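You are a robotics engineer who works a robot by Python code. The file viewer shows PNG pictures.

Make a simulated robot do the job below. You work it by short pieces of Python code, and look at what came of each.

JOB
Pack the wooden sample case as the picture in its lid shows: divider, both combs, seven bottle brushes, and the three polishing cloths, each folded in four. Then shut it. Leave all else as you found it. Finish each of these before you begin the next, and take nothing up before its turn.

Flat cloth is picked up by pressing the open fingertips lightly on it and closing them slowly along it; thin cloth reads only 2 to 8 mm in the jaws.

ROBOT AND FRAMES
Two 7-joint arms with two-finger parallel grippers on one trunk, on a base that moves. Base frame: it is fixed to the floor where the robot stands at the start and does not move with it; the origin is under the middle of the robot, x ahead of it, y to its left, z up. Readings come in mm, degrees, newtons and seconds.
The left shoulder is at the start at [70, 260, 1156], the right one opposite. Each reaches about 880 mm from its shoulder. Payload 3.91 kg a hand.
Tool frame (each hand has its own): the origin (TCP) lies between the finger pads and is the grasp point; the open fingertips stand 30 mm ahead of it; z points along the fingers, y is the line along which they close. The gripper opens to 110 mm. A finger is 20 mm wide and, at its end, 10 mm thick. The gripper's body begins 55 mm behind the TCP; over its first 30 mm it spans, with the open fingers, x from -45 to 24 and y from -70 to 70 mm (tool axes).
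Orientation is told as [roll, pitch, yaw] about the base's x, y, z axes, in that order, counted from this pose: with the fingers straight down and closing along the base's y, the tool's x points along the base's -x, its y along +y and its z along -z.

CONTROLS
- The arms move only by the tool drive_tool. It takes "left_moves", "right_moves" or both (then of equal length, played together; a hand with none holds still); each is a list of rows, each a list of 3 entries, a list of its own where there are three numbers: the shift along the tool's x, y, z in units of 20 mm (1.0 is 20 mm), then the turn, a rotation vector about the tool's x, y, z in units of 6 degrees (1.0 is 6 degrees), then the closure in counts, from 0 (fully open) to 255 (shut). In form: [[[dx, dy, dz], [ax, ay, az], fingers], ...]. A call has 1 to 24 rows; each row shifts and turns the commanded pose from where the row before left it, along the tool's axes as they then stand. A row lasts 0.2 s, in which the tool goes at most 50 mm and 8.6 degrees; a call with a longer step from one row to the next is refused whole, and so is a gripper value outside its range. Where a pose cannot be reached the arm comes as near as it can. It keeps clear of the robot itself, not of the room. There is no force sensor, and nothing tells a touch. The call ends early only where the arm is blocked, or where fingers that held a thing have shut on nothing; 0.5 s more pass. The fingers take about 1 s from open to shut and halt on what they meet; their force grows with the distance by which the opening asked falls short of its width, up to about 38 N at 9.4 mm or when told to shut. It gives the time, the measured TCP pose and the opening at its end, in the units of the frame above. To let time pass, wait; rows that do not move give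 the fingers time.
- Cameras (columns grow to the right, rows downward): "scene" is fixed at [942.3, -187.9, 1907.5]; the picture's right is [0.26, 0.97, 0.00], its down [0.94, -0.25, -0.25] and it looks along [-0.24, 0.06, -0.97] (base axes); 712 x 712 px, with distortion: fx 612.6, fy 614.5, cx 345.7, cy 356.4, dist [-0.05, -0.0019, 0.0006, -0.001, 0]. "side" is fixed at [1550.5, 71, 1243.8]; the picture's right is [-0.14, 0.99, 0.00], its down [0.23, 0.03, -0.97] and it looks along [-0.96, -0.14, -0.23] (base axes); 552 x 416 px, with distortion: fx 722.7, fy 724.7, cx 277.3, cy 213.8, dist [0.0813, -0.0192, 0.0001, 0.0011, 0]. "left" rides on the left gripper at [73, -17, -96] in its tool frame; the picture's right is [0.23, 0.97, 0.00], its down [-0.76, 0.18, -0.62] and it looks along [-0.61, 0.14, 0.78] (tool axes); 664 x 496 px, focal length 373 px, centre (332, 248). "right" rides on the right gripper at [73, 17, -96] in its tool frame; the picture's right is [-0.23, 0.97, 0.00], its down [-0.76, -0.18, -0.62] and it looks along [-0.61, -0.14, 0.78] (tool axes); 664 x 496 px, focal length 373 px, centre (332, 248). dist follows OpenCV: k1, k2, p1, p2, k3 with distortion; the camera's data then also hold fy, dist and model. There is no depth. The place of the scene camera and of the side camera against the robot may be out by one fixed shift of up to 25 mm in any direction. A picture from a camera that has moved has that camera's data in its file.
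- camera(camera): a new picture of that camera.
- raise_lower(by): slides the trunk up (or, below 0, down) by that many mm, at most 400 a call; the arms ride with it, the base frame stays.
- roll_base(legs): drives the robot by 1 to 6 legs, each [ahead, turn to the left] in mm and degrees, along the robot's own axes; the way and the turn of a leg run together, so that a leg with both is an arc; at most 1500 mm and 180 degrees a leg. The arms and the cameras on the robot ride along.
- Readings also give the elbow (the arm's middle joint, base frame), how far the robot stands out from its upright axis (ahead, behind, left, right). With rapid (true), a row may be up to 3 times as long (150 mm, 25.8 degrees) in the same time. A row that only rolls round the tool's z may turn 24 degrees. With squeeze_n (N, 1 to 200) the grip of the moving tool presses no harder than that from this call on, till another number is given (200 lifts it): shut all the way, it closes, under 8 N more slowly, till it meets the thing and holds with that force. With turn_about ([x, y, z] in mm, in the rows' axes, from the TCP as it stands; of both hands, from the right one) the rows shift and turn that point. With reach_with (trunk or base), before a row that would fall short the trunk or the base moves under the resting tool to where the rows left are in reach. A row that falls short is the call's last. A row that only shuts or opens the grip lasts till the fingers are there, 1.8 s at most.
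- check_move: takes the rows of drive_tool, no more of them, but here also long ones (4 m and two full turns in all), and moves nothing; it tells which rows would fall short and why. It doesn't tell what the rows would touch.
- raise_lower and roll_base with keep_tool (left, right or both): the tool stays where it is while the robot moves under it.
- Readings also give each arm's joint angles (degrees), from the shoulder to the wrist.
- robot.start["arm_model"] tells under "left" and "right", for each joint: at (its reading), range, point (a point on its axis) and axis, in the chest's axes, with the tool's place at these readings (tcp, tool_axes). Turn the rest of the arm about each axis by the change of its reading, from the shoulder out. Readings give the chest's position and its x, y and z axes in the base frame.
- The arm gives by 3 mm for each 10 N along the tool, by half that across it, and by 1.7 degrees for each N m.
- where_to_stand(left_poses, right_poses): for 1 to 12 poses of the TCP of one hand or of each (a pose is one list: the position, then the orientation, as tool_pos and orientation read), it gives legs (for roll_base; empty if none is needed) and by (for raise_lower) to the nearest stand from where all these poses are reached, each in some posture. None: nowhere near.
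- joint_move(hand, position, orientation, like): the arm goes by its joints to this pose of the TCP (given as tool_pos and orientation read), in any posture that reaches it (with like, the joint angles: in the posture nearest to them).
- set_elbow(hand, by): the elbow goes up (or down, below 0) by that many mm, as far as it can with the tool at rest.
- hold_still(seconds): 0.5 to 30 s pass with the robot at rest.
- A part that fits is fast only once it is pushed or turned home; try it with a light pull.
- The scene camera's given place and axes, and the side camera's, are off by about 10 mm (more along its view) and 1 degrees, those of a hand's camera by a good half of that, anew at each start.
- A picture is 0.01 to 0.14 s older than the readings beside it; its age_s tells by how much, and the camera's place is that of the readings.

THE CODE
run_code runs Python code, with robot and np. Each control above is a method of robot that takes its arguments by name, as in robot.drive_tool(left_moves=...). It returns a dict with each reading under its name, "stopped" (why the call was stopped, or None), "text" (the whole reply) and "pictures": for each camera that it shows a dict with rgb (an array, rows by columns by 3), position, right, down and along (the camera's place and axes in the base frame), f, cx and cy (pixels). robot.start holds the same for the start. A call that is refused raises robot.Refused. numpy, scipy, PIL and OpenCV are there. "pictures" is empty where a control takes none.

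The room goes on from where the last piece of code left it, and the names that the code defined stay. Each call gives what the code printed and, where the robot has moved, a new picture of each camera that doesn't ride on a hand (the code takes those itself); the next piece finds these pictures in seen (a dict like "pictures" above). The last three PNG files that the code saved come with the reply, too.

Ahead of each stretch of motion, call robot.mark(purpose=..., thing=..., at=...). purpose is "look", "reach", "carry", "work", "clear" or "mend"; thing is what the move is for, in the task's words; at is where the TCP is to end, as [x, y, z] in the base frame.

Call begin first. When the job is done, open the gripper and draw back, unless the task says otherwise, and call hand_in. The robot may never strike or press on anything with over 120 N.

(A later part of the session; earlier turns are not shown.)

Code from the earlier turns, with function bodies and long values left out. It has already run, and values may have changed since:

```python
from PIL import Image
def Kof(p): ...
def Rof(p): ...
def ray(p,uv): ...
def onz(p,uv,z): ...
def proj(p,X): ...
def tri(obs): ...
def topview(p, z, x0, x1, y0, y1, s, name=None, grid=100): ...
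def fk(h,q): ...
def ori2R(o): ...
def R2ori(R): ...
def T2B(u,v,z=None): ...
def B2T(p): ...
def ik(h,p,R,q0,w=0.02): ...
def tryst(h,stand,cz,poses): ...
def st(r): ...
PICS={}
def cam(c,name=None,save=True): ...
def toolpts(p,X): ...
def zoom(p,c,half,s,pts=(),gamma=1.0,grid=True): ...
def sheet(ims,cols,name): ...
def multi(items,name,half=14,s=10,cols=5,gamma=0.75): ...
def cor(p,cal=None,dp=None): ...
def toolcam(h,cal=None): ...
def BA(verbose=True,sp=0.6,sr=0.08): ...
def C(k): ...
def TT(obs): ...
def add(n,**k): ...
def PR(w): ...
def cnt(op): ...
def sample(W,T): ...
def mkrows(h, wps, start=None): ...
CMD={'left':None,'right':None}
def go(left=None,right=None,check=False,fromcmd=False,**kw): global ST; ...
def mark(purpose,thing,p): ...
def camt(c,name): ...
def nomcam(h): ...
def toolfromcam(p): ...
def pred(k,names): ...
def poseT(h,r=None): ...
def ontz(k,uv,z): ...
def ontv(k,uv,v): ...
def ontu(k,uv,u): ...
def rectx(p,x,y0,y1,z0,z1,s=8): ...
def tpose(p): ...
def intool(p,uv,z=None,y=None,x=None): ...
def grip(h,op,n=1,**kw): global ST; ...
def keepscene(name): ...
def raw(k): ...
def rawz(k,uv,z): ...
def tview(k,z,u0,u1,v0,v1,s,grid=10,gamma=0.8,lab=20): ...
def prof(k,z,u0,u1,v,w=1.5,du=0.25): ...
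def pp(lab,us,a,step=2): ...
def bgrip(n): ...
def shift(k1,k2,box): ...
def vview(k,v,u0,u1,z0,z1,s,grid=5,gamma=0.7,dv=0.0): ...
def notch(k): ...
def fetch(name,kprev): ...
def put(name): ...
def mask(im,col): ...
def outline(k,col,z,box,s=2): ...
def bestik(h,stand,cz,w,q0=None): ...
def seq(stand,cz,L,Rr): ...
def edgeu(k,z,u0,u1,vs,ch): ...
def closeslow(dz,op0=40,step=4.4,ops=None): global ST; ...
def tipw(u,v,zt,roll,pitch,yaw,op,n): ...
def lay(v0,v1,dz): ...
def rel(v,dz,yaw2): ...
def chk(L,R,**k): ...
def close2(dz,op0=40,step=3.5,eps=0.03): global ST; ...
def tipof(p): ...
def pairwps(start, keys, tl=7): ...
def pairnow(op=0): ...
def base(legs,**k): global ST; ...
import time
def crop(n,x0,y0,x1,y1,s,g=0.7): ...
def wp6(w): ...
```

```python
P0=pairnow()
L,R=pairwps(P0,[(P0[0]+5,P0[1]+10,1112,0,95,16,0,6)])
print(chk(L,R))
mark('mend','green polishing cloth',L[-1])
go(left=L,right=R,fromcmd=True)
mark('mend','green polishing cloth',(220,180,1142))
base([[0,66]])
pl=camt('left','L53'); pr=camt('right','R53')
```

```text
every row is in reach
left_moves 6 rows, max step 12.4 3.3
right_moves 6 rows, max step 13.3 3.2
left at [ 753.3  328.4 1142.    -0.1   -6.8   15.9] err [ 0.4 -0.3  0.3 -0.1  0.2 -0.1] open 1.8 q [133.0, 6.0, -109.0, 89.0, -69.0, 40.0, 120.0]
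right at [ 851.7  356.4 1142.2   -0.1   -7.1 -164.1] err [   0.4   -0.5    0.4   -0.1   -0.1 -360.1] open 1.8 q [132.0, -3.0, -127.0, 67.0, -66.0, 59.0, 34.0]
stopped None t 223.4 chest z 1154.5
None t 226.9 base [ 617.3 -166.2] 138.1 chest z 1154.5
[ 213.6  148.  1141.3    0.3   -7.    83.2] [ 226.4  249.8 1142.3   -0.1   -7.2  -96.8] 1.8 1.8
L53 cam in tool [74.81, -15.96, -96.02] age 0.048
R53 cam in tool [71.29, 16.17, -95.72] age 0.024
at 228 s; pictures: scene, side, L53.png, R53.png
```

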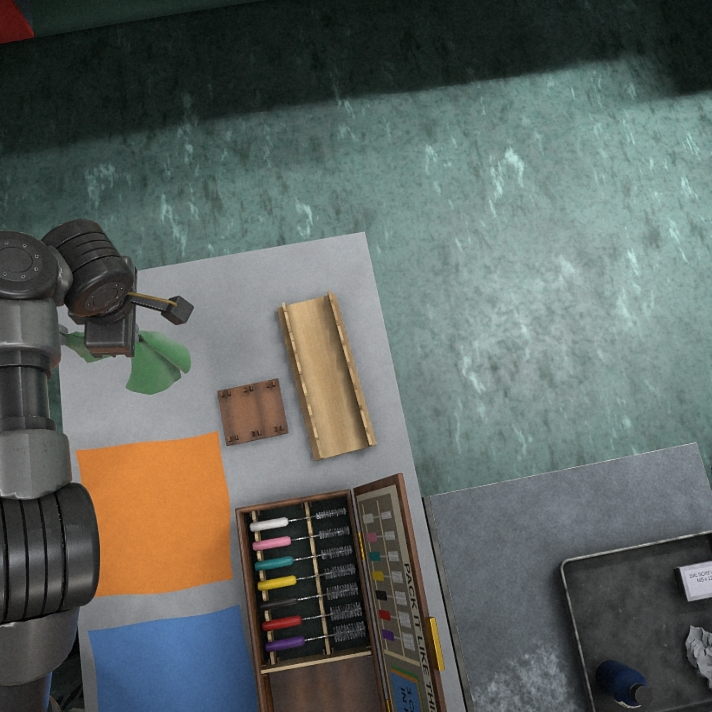

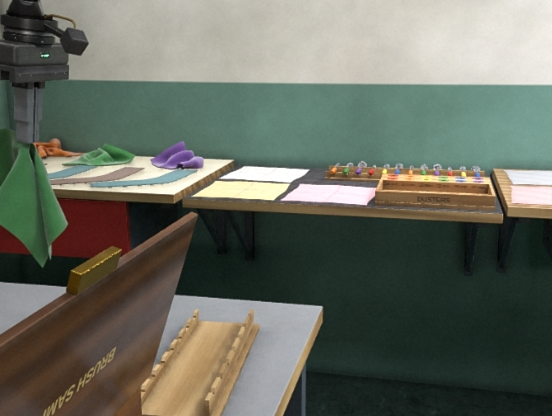

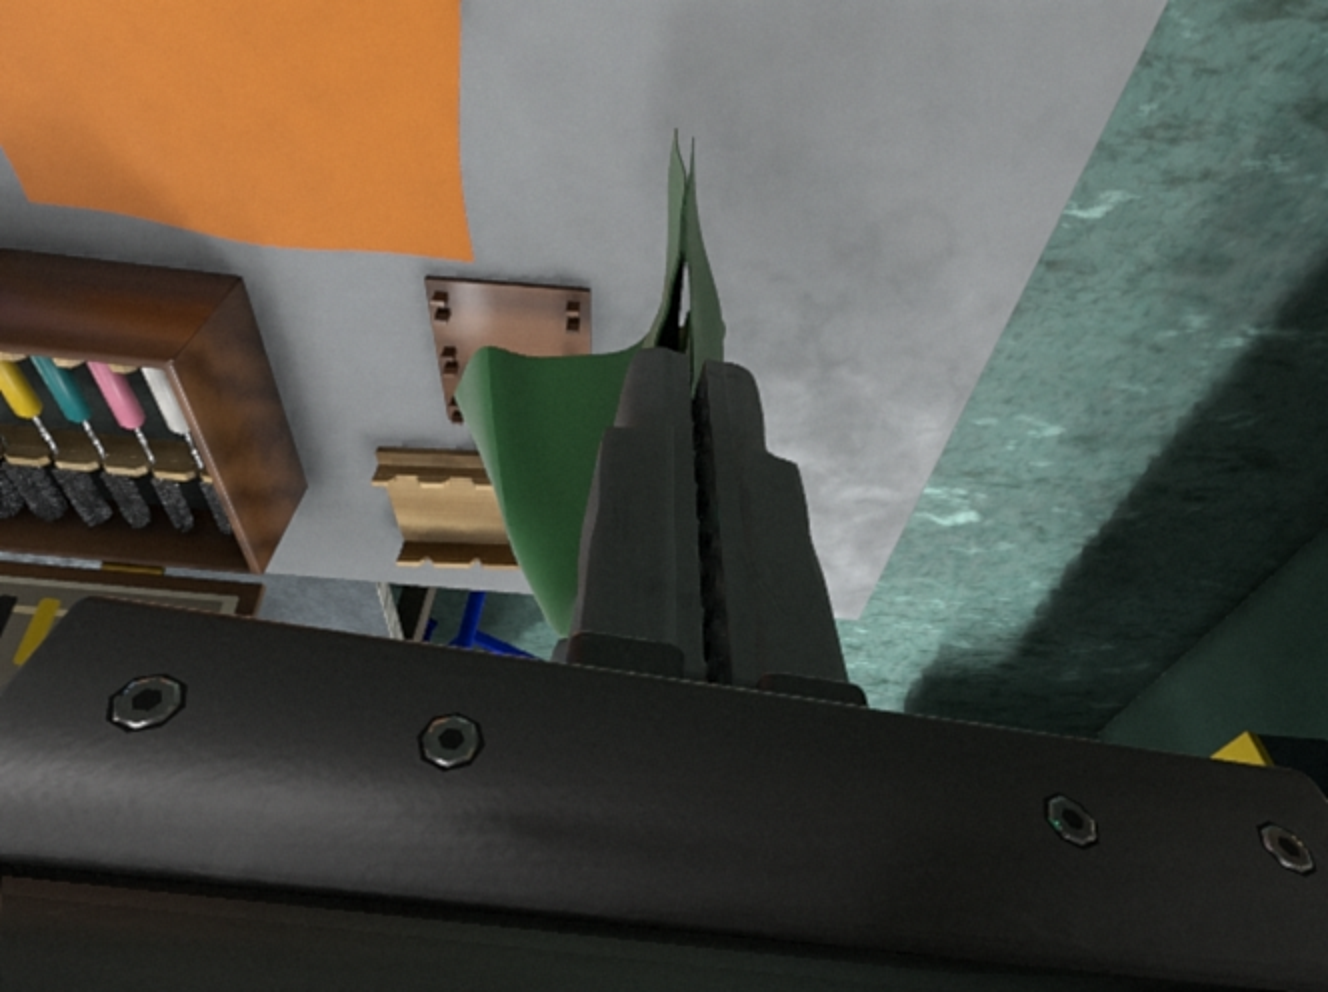

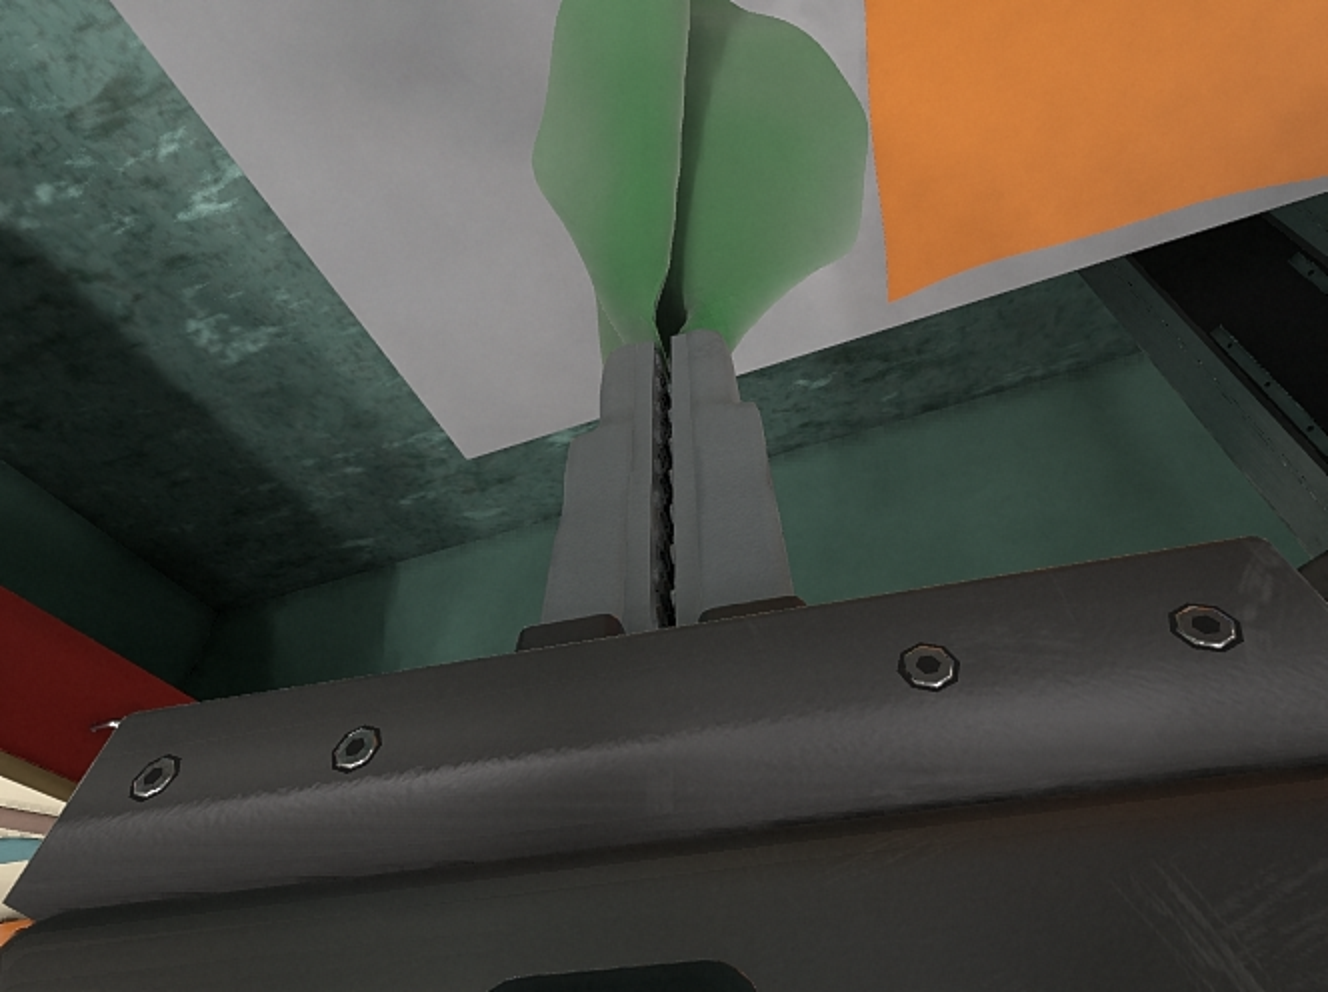

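```python
P0=pairnow(); print(np.round(P0,1)); s=95; ph=83
K=[(250,258,1010,0,s,ph,0,6),(240,225,965,0,s,ph,0,3),(222,195,924,-2,s,ph,0,3),(185,175,902,-7,s,ph,0,3),(147,160,870,-13,s,ph,0,3),(122,150,844,-18,s,ph,0,3),(110,146,831,-20,s,ph,0,3)]
L,R=pairwps(P0,K)
t=chk(L,R); print(t)
if 'every row' in t:
    mark('mend','green polishing cloth',L[-1])
    go(left=L,right=R,fromcmd=True)
    pl=camt('left','L54'); pr=camt('right','R54')
```

```text
[ 219.9  198.9 1112.1    0.3   95.3   82.7    0. ]
right hand would fall short: row 18, 19, 20, 21, 22, 23, 24 (row 18: joint 2, 3 at its end (1 is at the shoulder); short by 18.0 mm and 2.0 degrees; no clear posture reaches the last pose from here; it does with the base 200.0 mm ahead and 0.0 to the left and the trunk moved by 150.0; it does with the tool turned by [6.0, 29.0, -4.0] degrees about the base axes; with reach_with the robot looks for a place from which the rows are in reach)
at 228 s; pictures: scene, side
```

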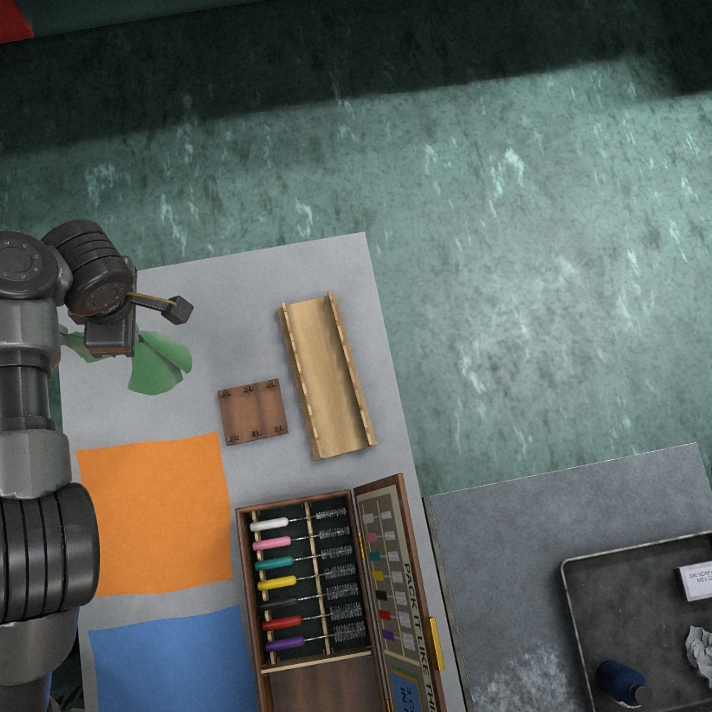

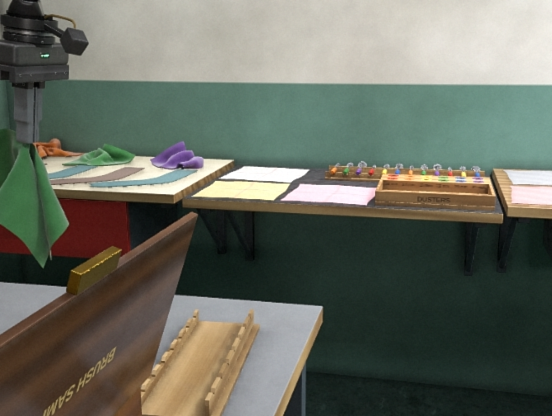

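```python
for du,ln in ((0,0),(20,0),(20,-8),(30,-10)):
    K=[(250+du*.5,258,1010,0,s,ph,0,6),(240+du*.8,225,965,0,s,ph,0,3),(222+du,195,924,ln*.1,s,ph,0,3),(185+du,175,902,ln*.35,s,ph,0,3),(147+du,160,870,ln*.65,s,ph,0,3),(122+du,150,844,ln*.9,s,ph,0,3),(110+du,146,831,ln,s,ph,0,3)]
    L,R=pairwps(P0,K); print(du,ln,chk(L,R)[:150])
```

```text
0 0 every row is in reach
20 0 every row is in reach
20 -8 right hand would fall short: row 22, 23 (row 22: joint 2, 3 at its end (1 is at the shoulder); short by 4.0 mm and 0.0 degrees; another posture of the
30 -10 right hand would fall short: row 22, 23 (row 22: joint 2, 3 at its end (1 is at the shoulder); short by 5.0 mm and 0.0 degrees; another posture of the
at 228 s; pictures: scene, side
```

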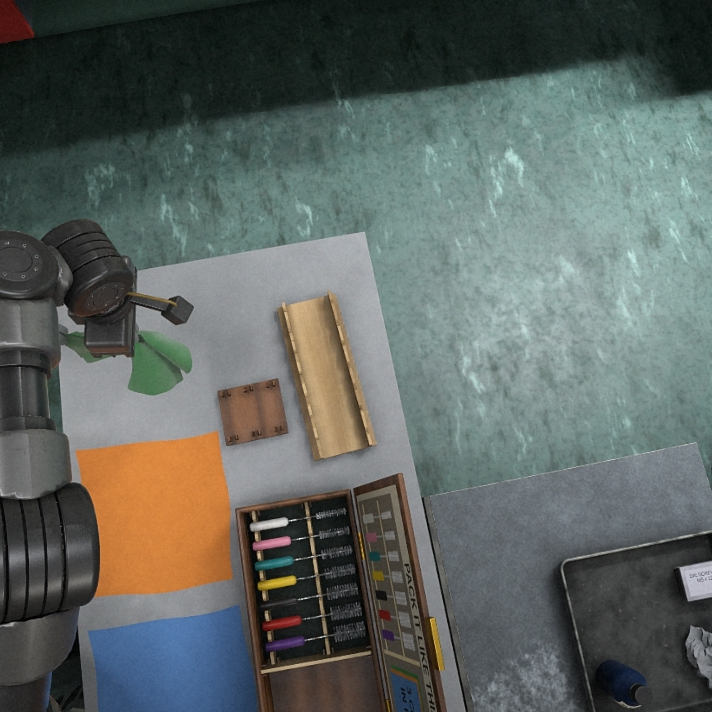

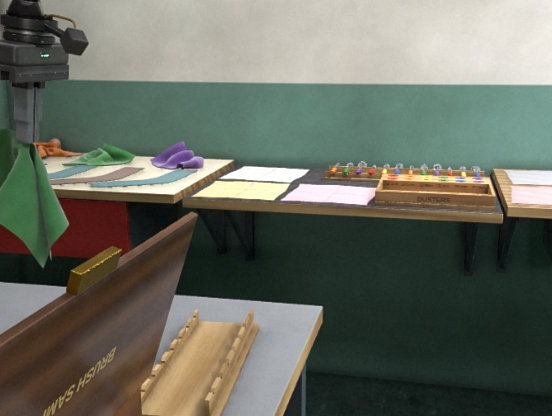

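```python
du=14; ln=0
K=[(250+du*.5,258,1010,0,s,ph,0,6),(240+du*.8,225,965,0,s,ph,0,3),(222+du,195,924,0,s,ph,0,3),(185+du,175,902,0,s,ph,0,3),(147+du,160,870,0,s,ph,0,3),(122+du,150,845,0,s,ph,0,3),(110+du,146,833,0,s,ph,0,3)]
L,R=pairwps(P0,K)
t=chk(L,R); print(t)
if 'every row' in t:
    mark('mend','green polishing cloth',L[-1])
    go(left=L,right=R,fromcmd=True)
    pl=camt('left','L54'); pr=camt('right','R54')
```

```text
every row is in reach
left_moves 24 rows, max step 24.2 0.4
right_moves 24 rows, max step 24.2 0.5
left at [117.2  95.2 862.8  -0.2  -7.1  83.2] err [-0.6 -0.   0.1 -0.2 -0.1  0.2] open 1.8 q [105.0, 18.0, -123.0, 97.0, -54.0, 8.0, 114.0]
right at [130.2 196.8 863.3  -0.1  -7.2 -96.8] err [-0.1  0.   0.5 -0.1 -0.2  0.2] open 1.8 q [99.0, -19.0, -134.0, 45.0, -54.0, 43.0, 40.0]
stopped None t 233.5 chest z 1154.0
L54 cam in tool [74.2, -16.41, -96.05] age 0.045
R54 cam in tool [71.65, 16.4, -95.66] age 0.053
at 234 s; pictures: scene, side, L54.png, R54.png
```

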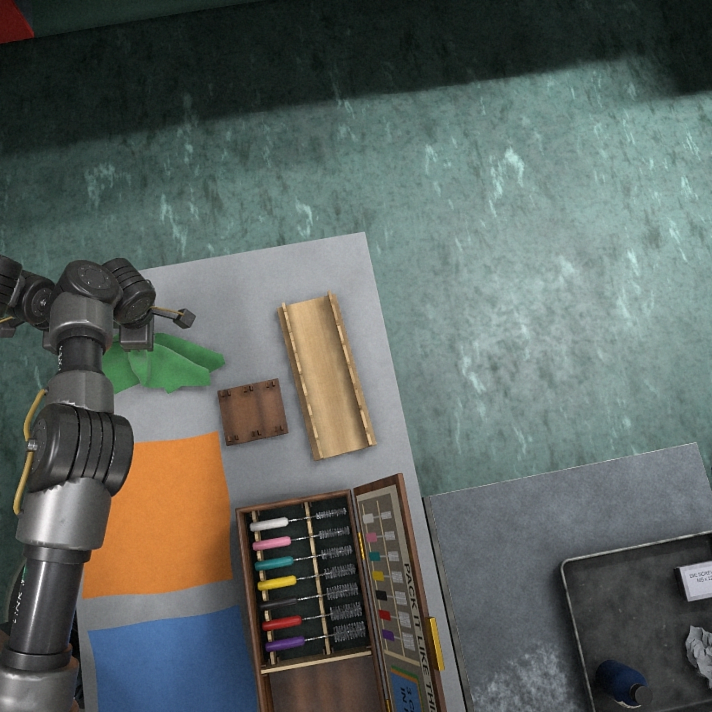

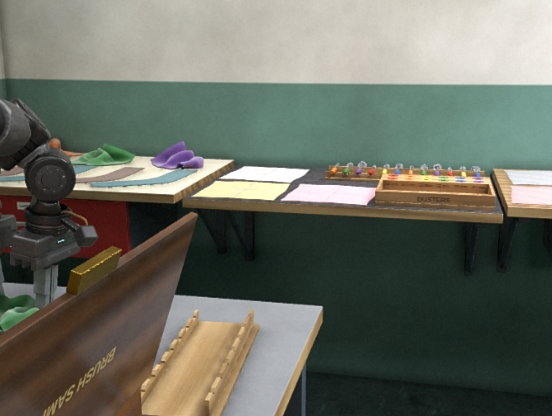

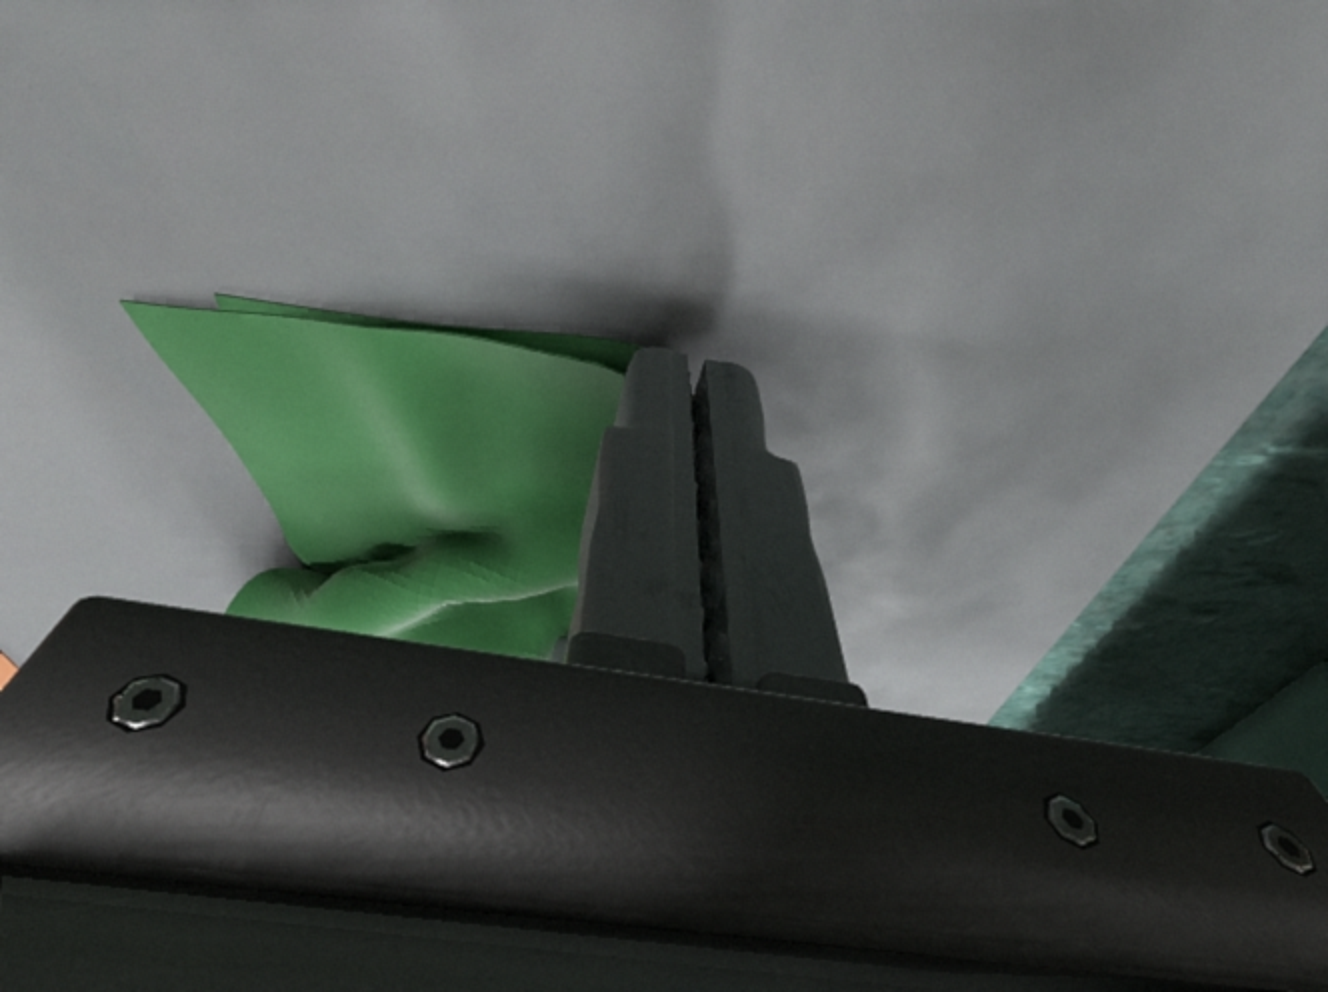

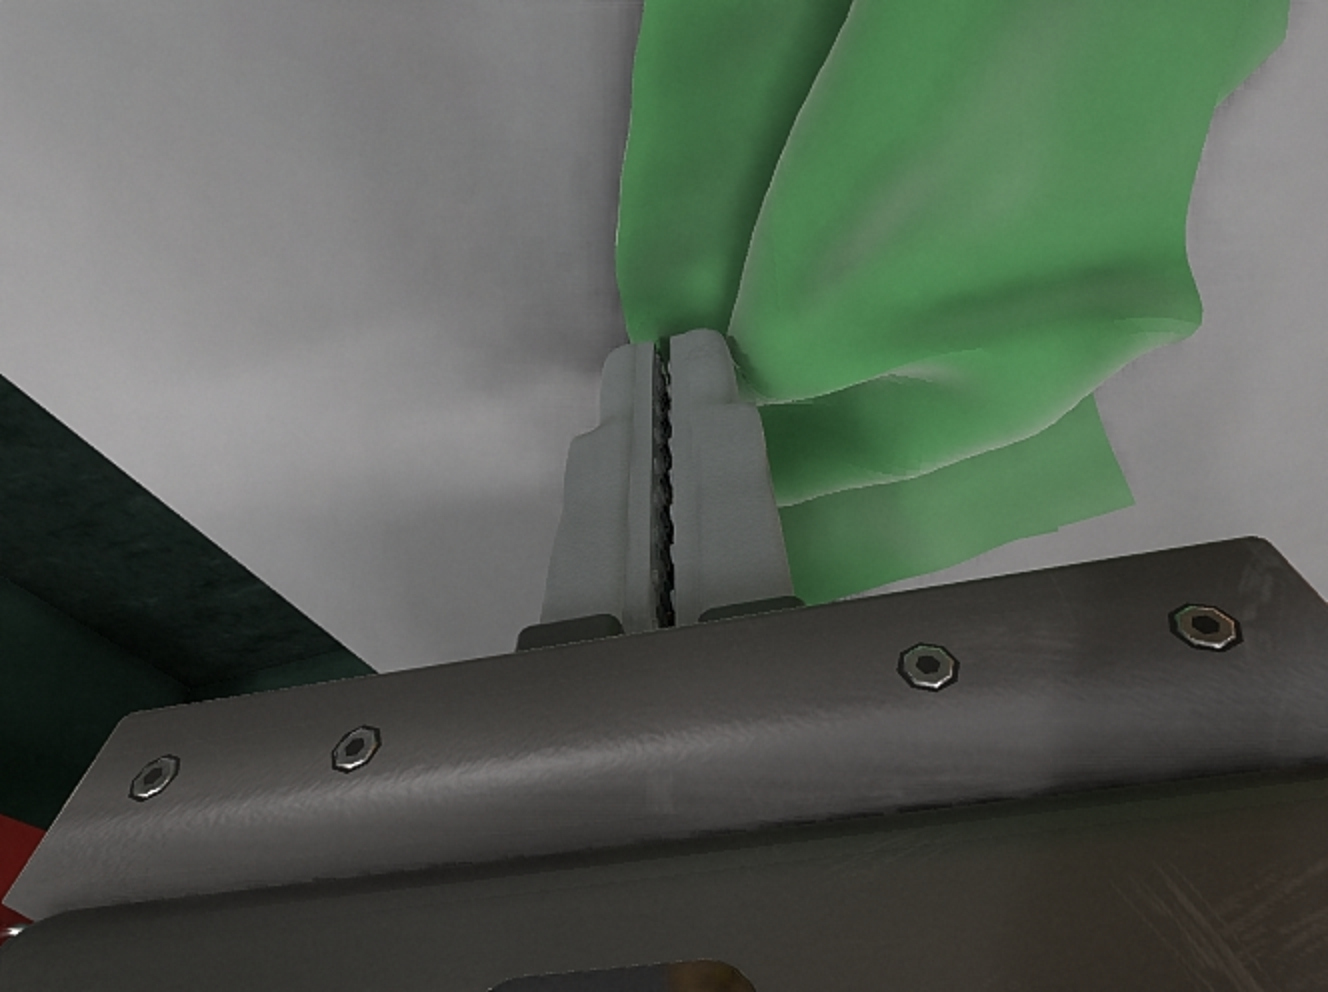

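```python
cam('scene','S54',save=False)
Image.fromarray(np.hstack([tview('S54',822,80,320,30,380,2.2),tview('R54',822,80,320,30,380,2.2),tview('L54',821,80,320,30,380,2.2)])).save('t1.png')
print(ontz('L54',(60.3,149.7),820.5),ontz('L54',(107.5,146.5),820), ontz('R54',(567,252),820.5))
```

```text
[229.6  98.9 820.5] [210.7  95.3 820. ] [228.1 100.  820.5]
at 234 s; pictures: t1.png
```

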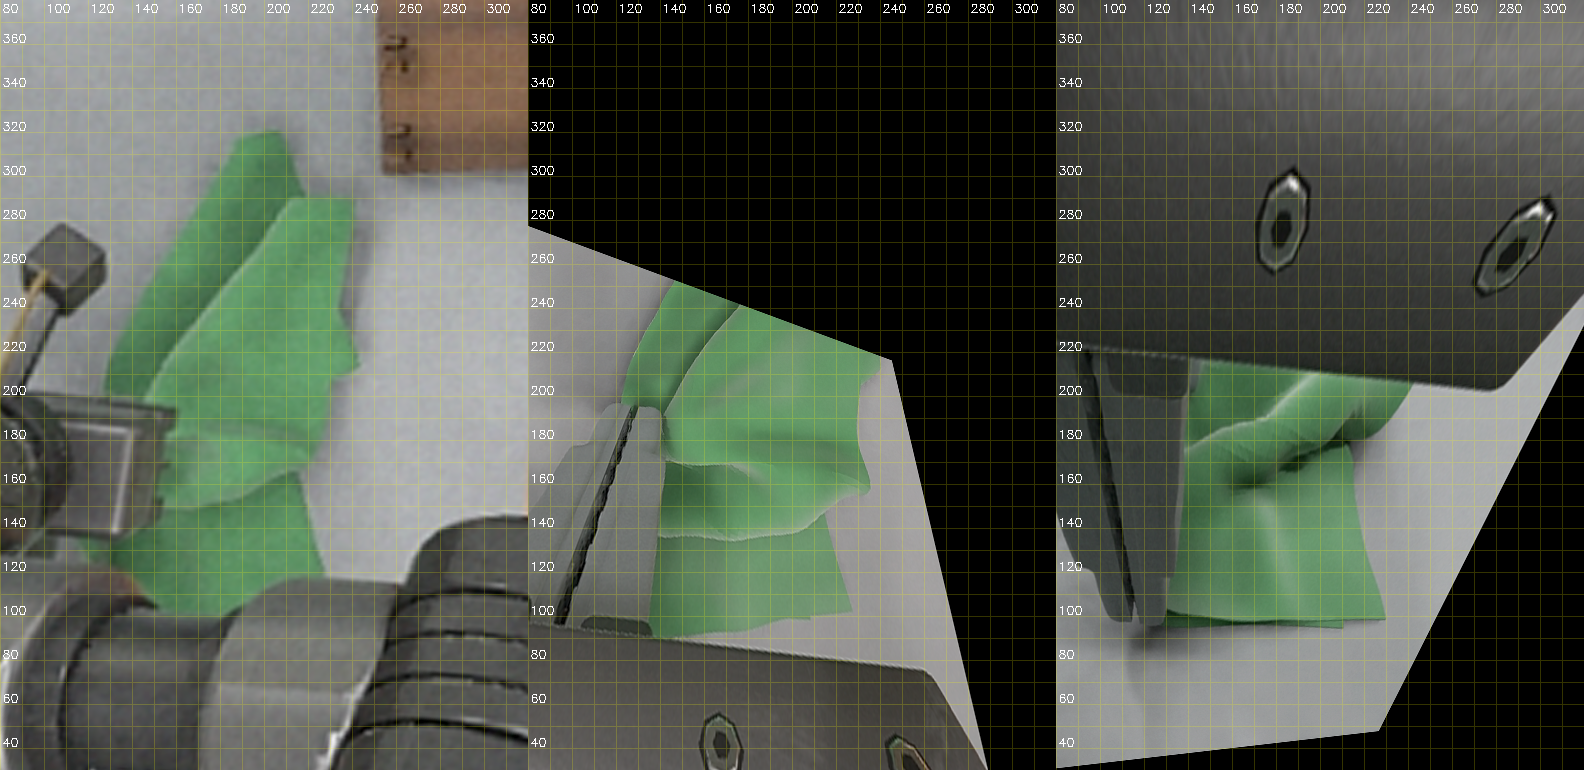

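```python
a=tipof(CMD['left']); b=tipof(CMD['right'])
L=[tipw(a[0],a[1],833.2,0,-7,83,16,3),tipw(a[0],a[1],865,0,-7,83,22,3),tipw(160,104,895,0,-4,88,28,3),tipw(204,112,885,0,0,93,28,4)]
R=[tipw(b[0],b[1],833.2,0,-7,-97,16,3),tipw(b[0],b[1],868,0,-7,-97,22,3),tipw(168,232,900,0,-4,-94,28,3),tipw(214,276,890,0,0,-92,28,4)]
t=chk(L,R); print(t)
if 'every row' in t:
    mark('mend','green polishing cloth',L[-1])
    go(left=L,right=R,fromcmd=True)
    pl=camt('left','L55'); pr=camt('right','R55')
    Image.fromarray(np.hstack([tview('R55',824,80,320,30,380,2.6),tview('L55',821,80,320,30,380,2.6)])).save('t1.png')
```

```text
every row is in reach
left_moves 13 rows, max step 21.5 2.4
right_moves 13 rows, max step 25.5 1.8
left at [204.7 112.  914.5   0.    0.   93. ] err [ 0.7  0.  -0.5  0.   0.   0. ] open 27.8 q [110.0, 7.0, -116.0, 101.0, -64.0, 15.0, 138.0]
right at [214.3 276.4 920.    0.2  -0.3 -92.1] err [ 0.3  0.4  0.   0.2 -0.3 -0.1] open 28.5 q [111.0, -2.0, -129.0, 73.0, -56.0, 31.0, 38.0]
stopped None t 236.9 chest z 1154.5
L55 cam in tool [74.06, -16.0, -95.8] age 0.032
R55 cam in tool [71.9, 16.27, -95.82] age 0.04
at 237 s; pictures: scene, side, L55.png, R55.png, t1.png
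```

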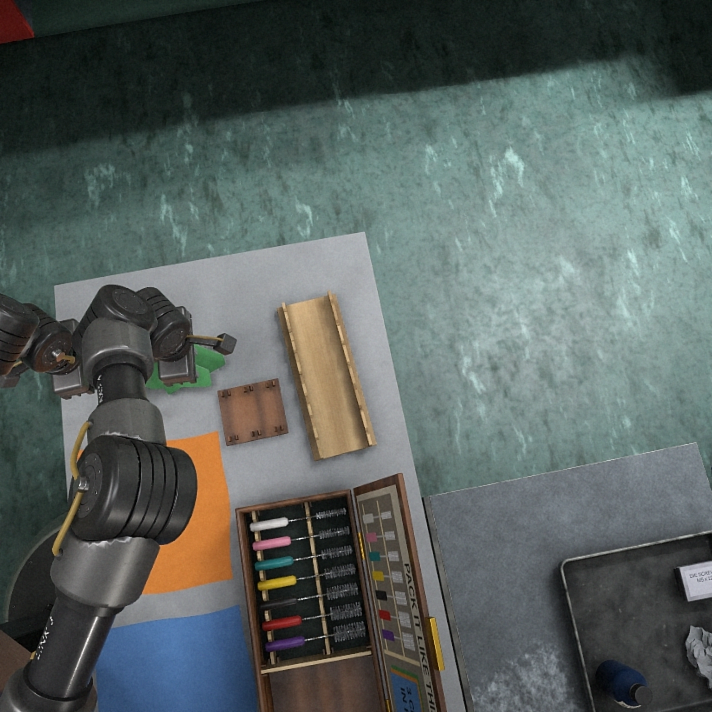

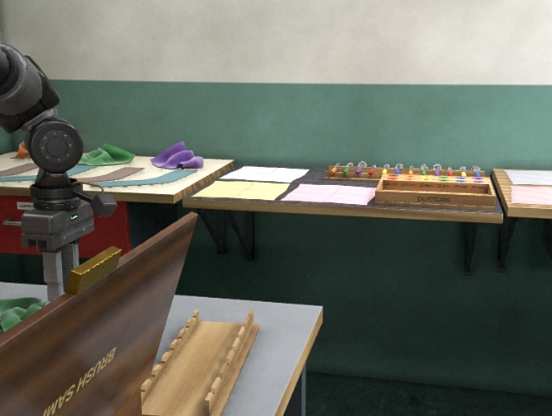

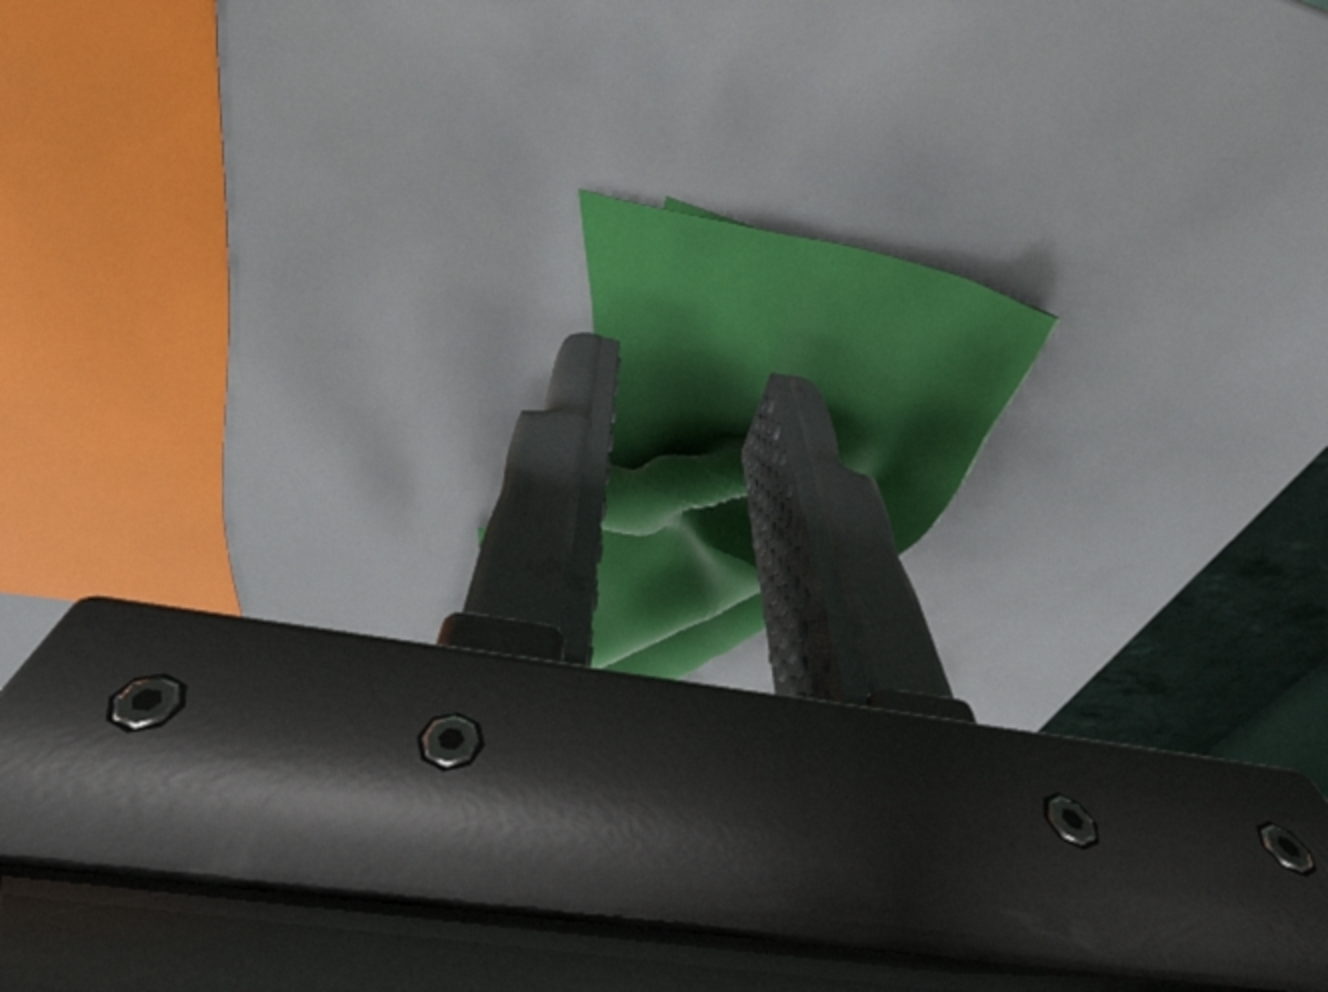

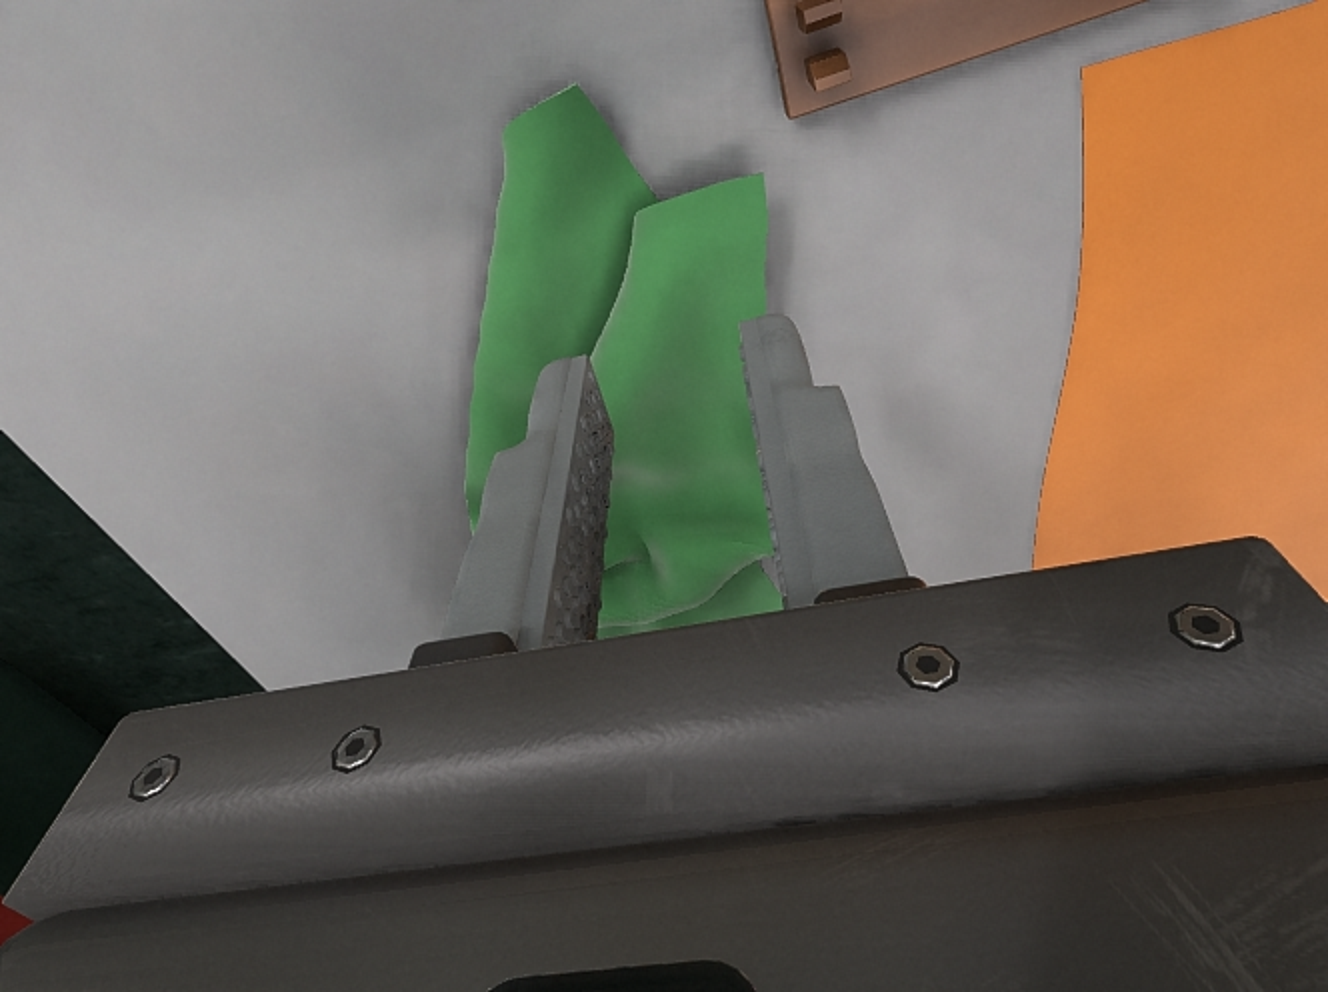

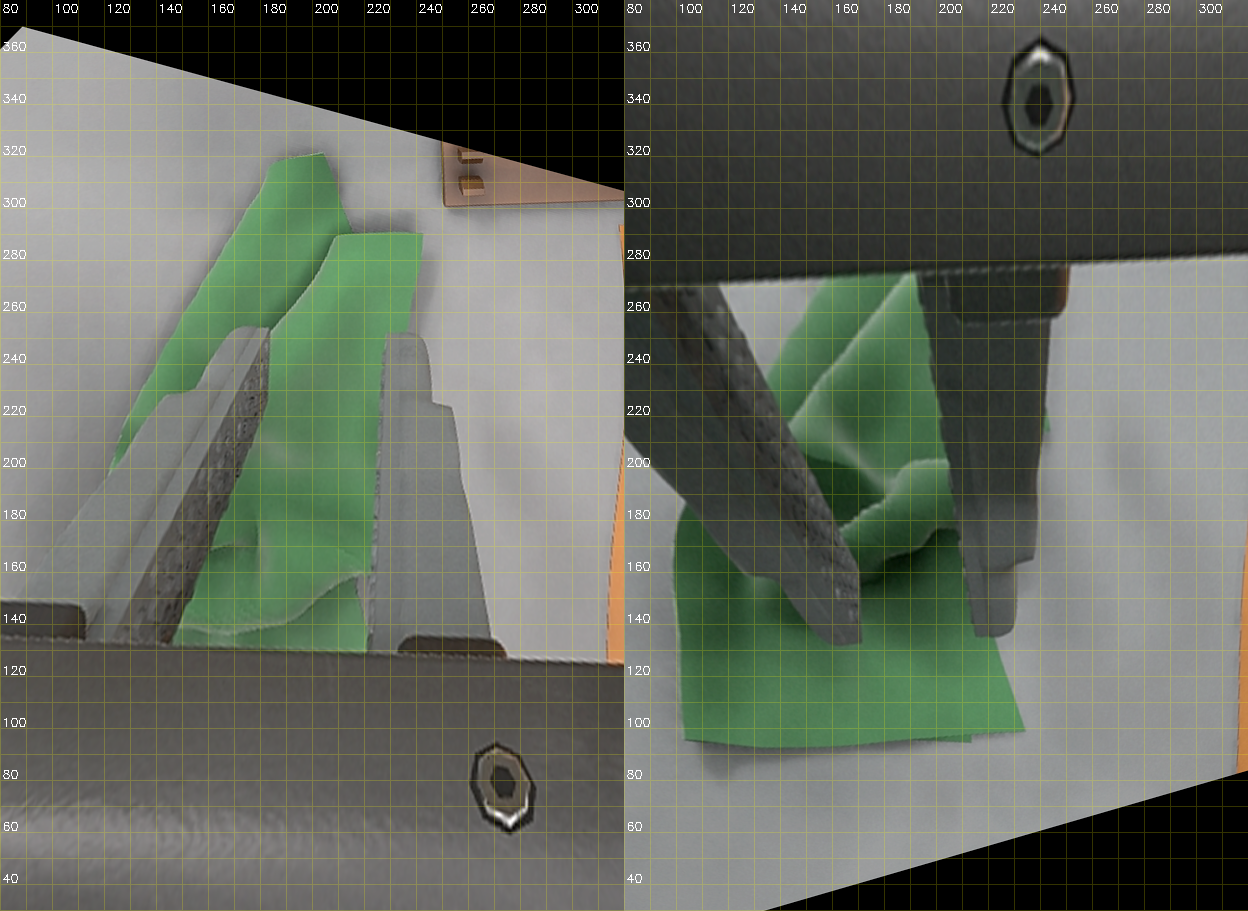

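```python
L=[tipw(204,112.5,836,0,0,97,26,4),tipw(204.5,112.5,819.8,0,0,97,26,4)]
R=[tipw(221,277.5,840,0,0,-93,24,4),tipw(221.5,277.5,820.8,0,0,-93,24,4)]
mark('mend','green polishing cloth',L[-1])
go(left=L,right=R,fromcmd=True)
pl=camt('left','L56'); pr=camt('right','R56')
```

```text
left_moves 8 rows, max step 14.5 1.3
right_moves 8 rows, max step 14.7 0.3
left at [204.6 113.  851.6   0.1   0.   97.1] err [0.1 0.5 1.9 0.1 0.  0.1] open 24.8 q [103.0, 5.0, -119.0, 98.0, -61.0, 9.0, 140.0]
right at [221.7 277.8 852.8  -0.1  -0.1 -93.2] err [ 0.2  0.3  2.  -0.1 -0.1 -0.2] open 23.5 q [102.0, -1.0, -127.0, 72.0, -58.0, 23.0, 36.0]
stopped None t 239.0 chest z 1154.1
L56 cam in tool [74.04, -15.85, -95.83] age 0.051
R56 cam in tool [71.99, 16.37, -95.85] age 0.026
at 239 s; pictures: scene, side, L56.png, R56.png
```

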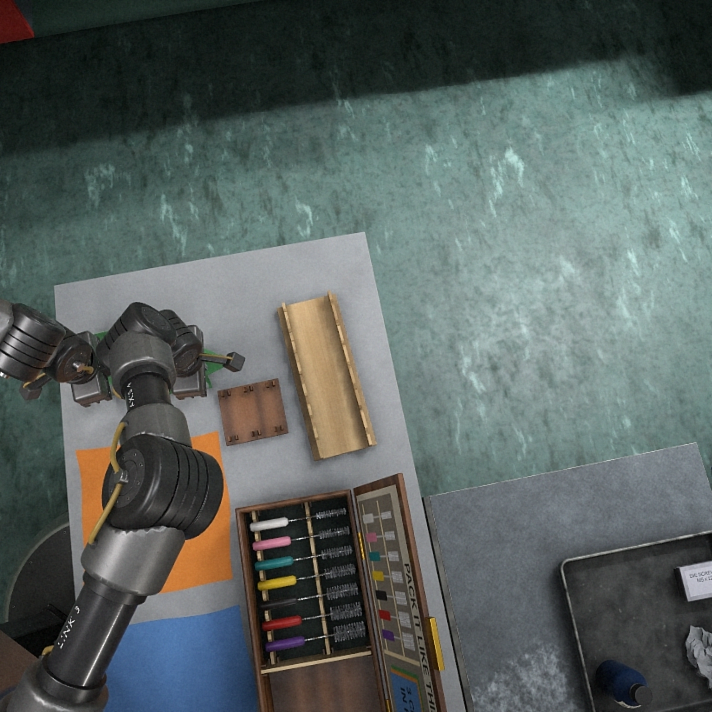

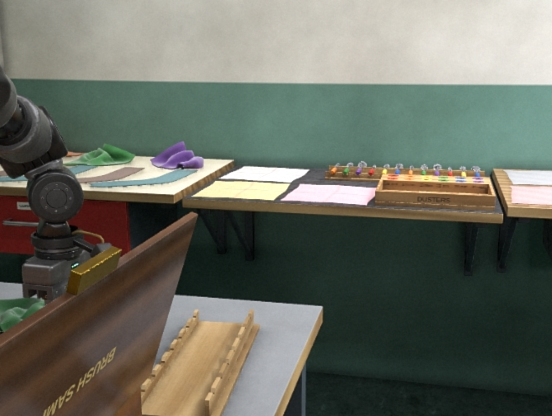

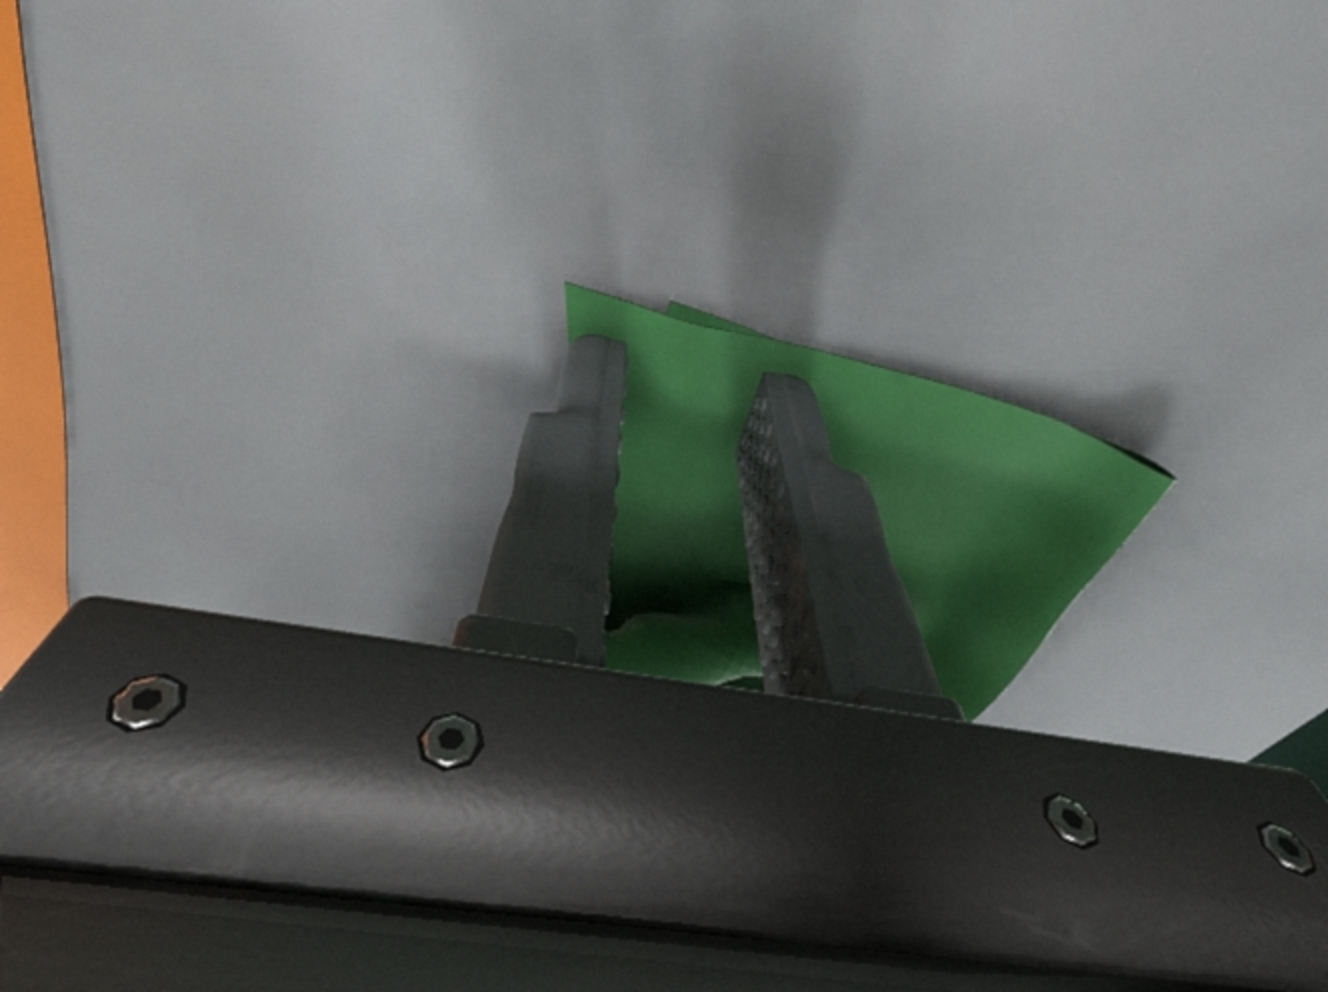

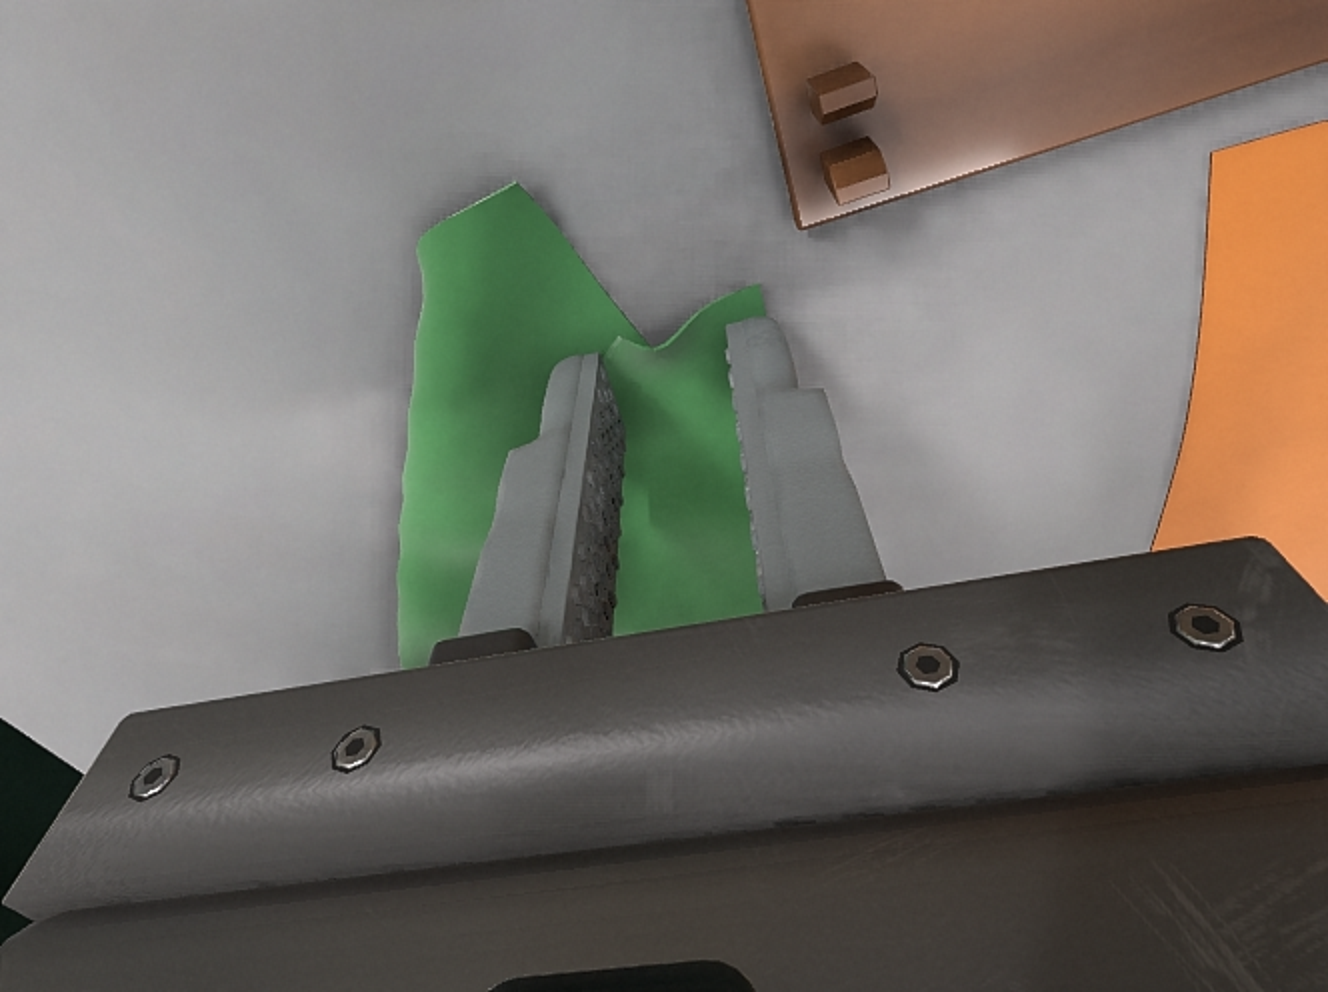

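```python
mark('mend','green polishing cloth',CMD['left'])
close2({'left':-0.2,'right':-0.2},op0=24,step=3.9,eps=0.06)
L=[tipw(204.5,105,880,0,0,94,0,6)]
R=[tipw(218,290,880,0,0,-92,0,6)]
mark('mend','green polishing cloth',L[-1])
go(left=L,right=R,fromcmd=True)
pl=camt('left','L57'); pr=camt('right','R57')
```

```text
left [205.3 113.2 851.9   0.1  -0.2  97.1] lag 2.8 open 2.0
right [222.2 277.4 853.   -0.3  -0.1 -92.9] lag 2.9 open 8.2
None 251.2
left_moves 6 rows, max step 12.7 0.6
right_moves 6 rows, max step 12.7 0.2
left at [205.4 107.5 887.4   0.1  -0.3  95.1] err [  0.9   2.5 -22.6   0.1  -0.3   1.1] open 2.0 q [107.0, 7.0, -118.0, 101.0, -62.0, 12.0, 140.0]
right at [219.6 285.5 888.7  -0.2  -0.2 -92.4] err [  1.6  -4.5 -21.3  -0.2  -0.2  -0.4] open 0.0 q [106.0, 0.0, -126.0, 72.0, -60.0, 26.0, 34.0]
stopped stopped in row 4 (right hand): the held thing left the tool; the commanded pose is now the measured one t 252.3 chest z 1155.0
L57 cam in tool [73.61, -15.92, -96.01] age 0.049
R57 cam in tool [72.43, 15.9, -95.41] age 0.024
at 253 s; pictures: scene, side, L57.png, R57.png
```

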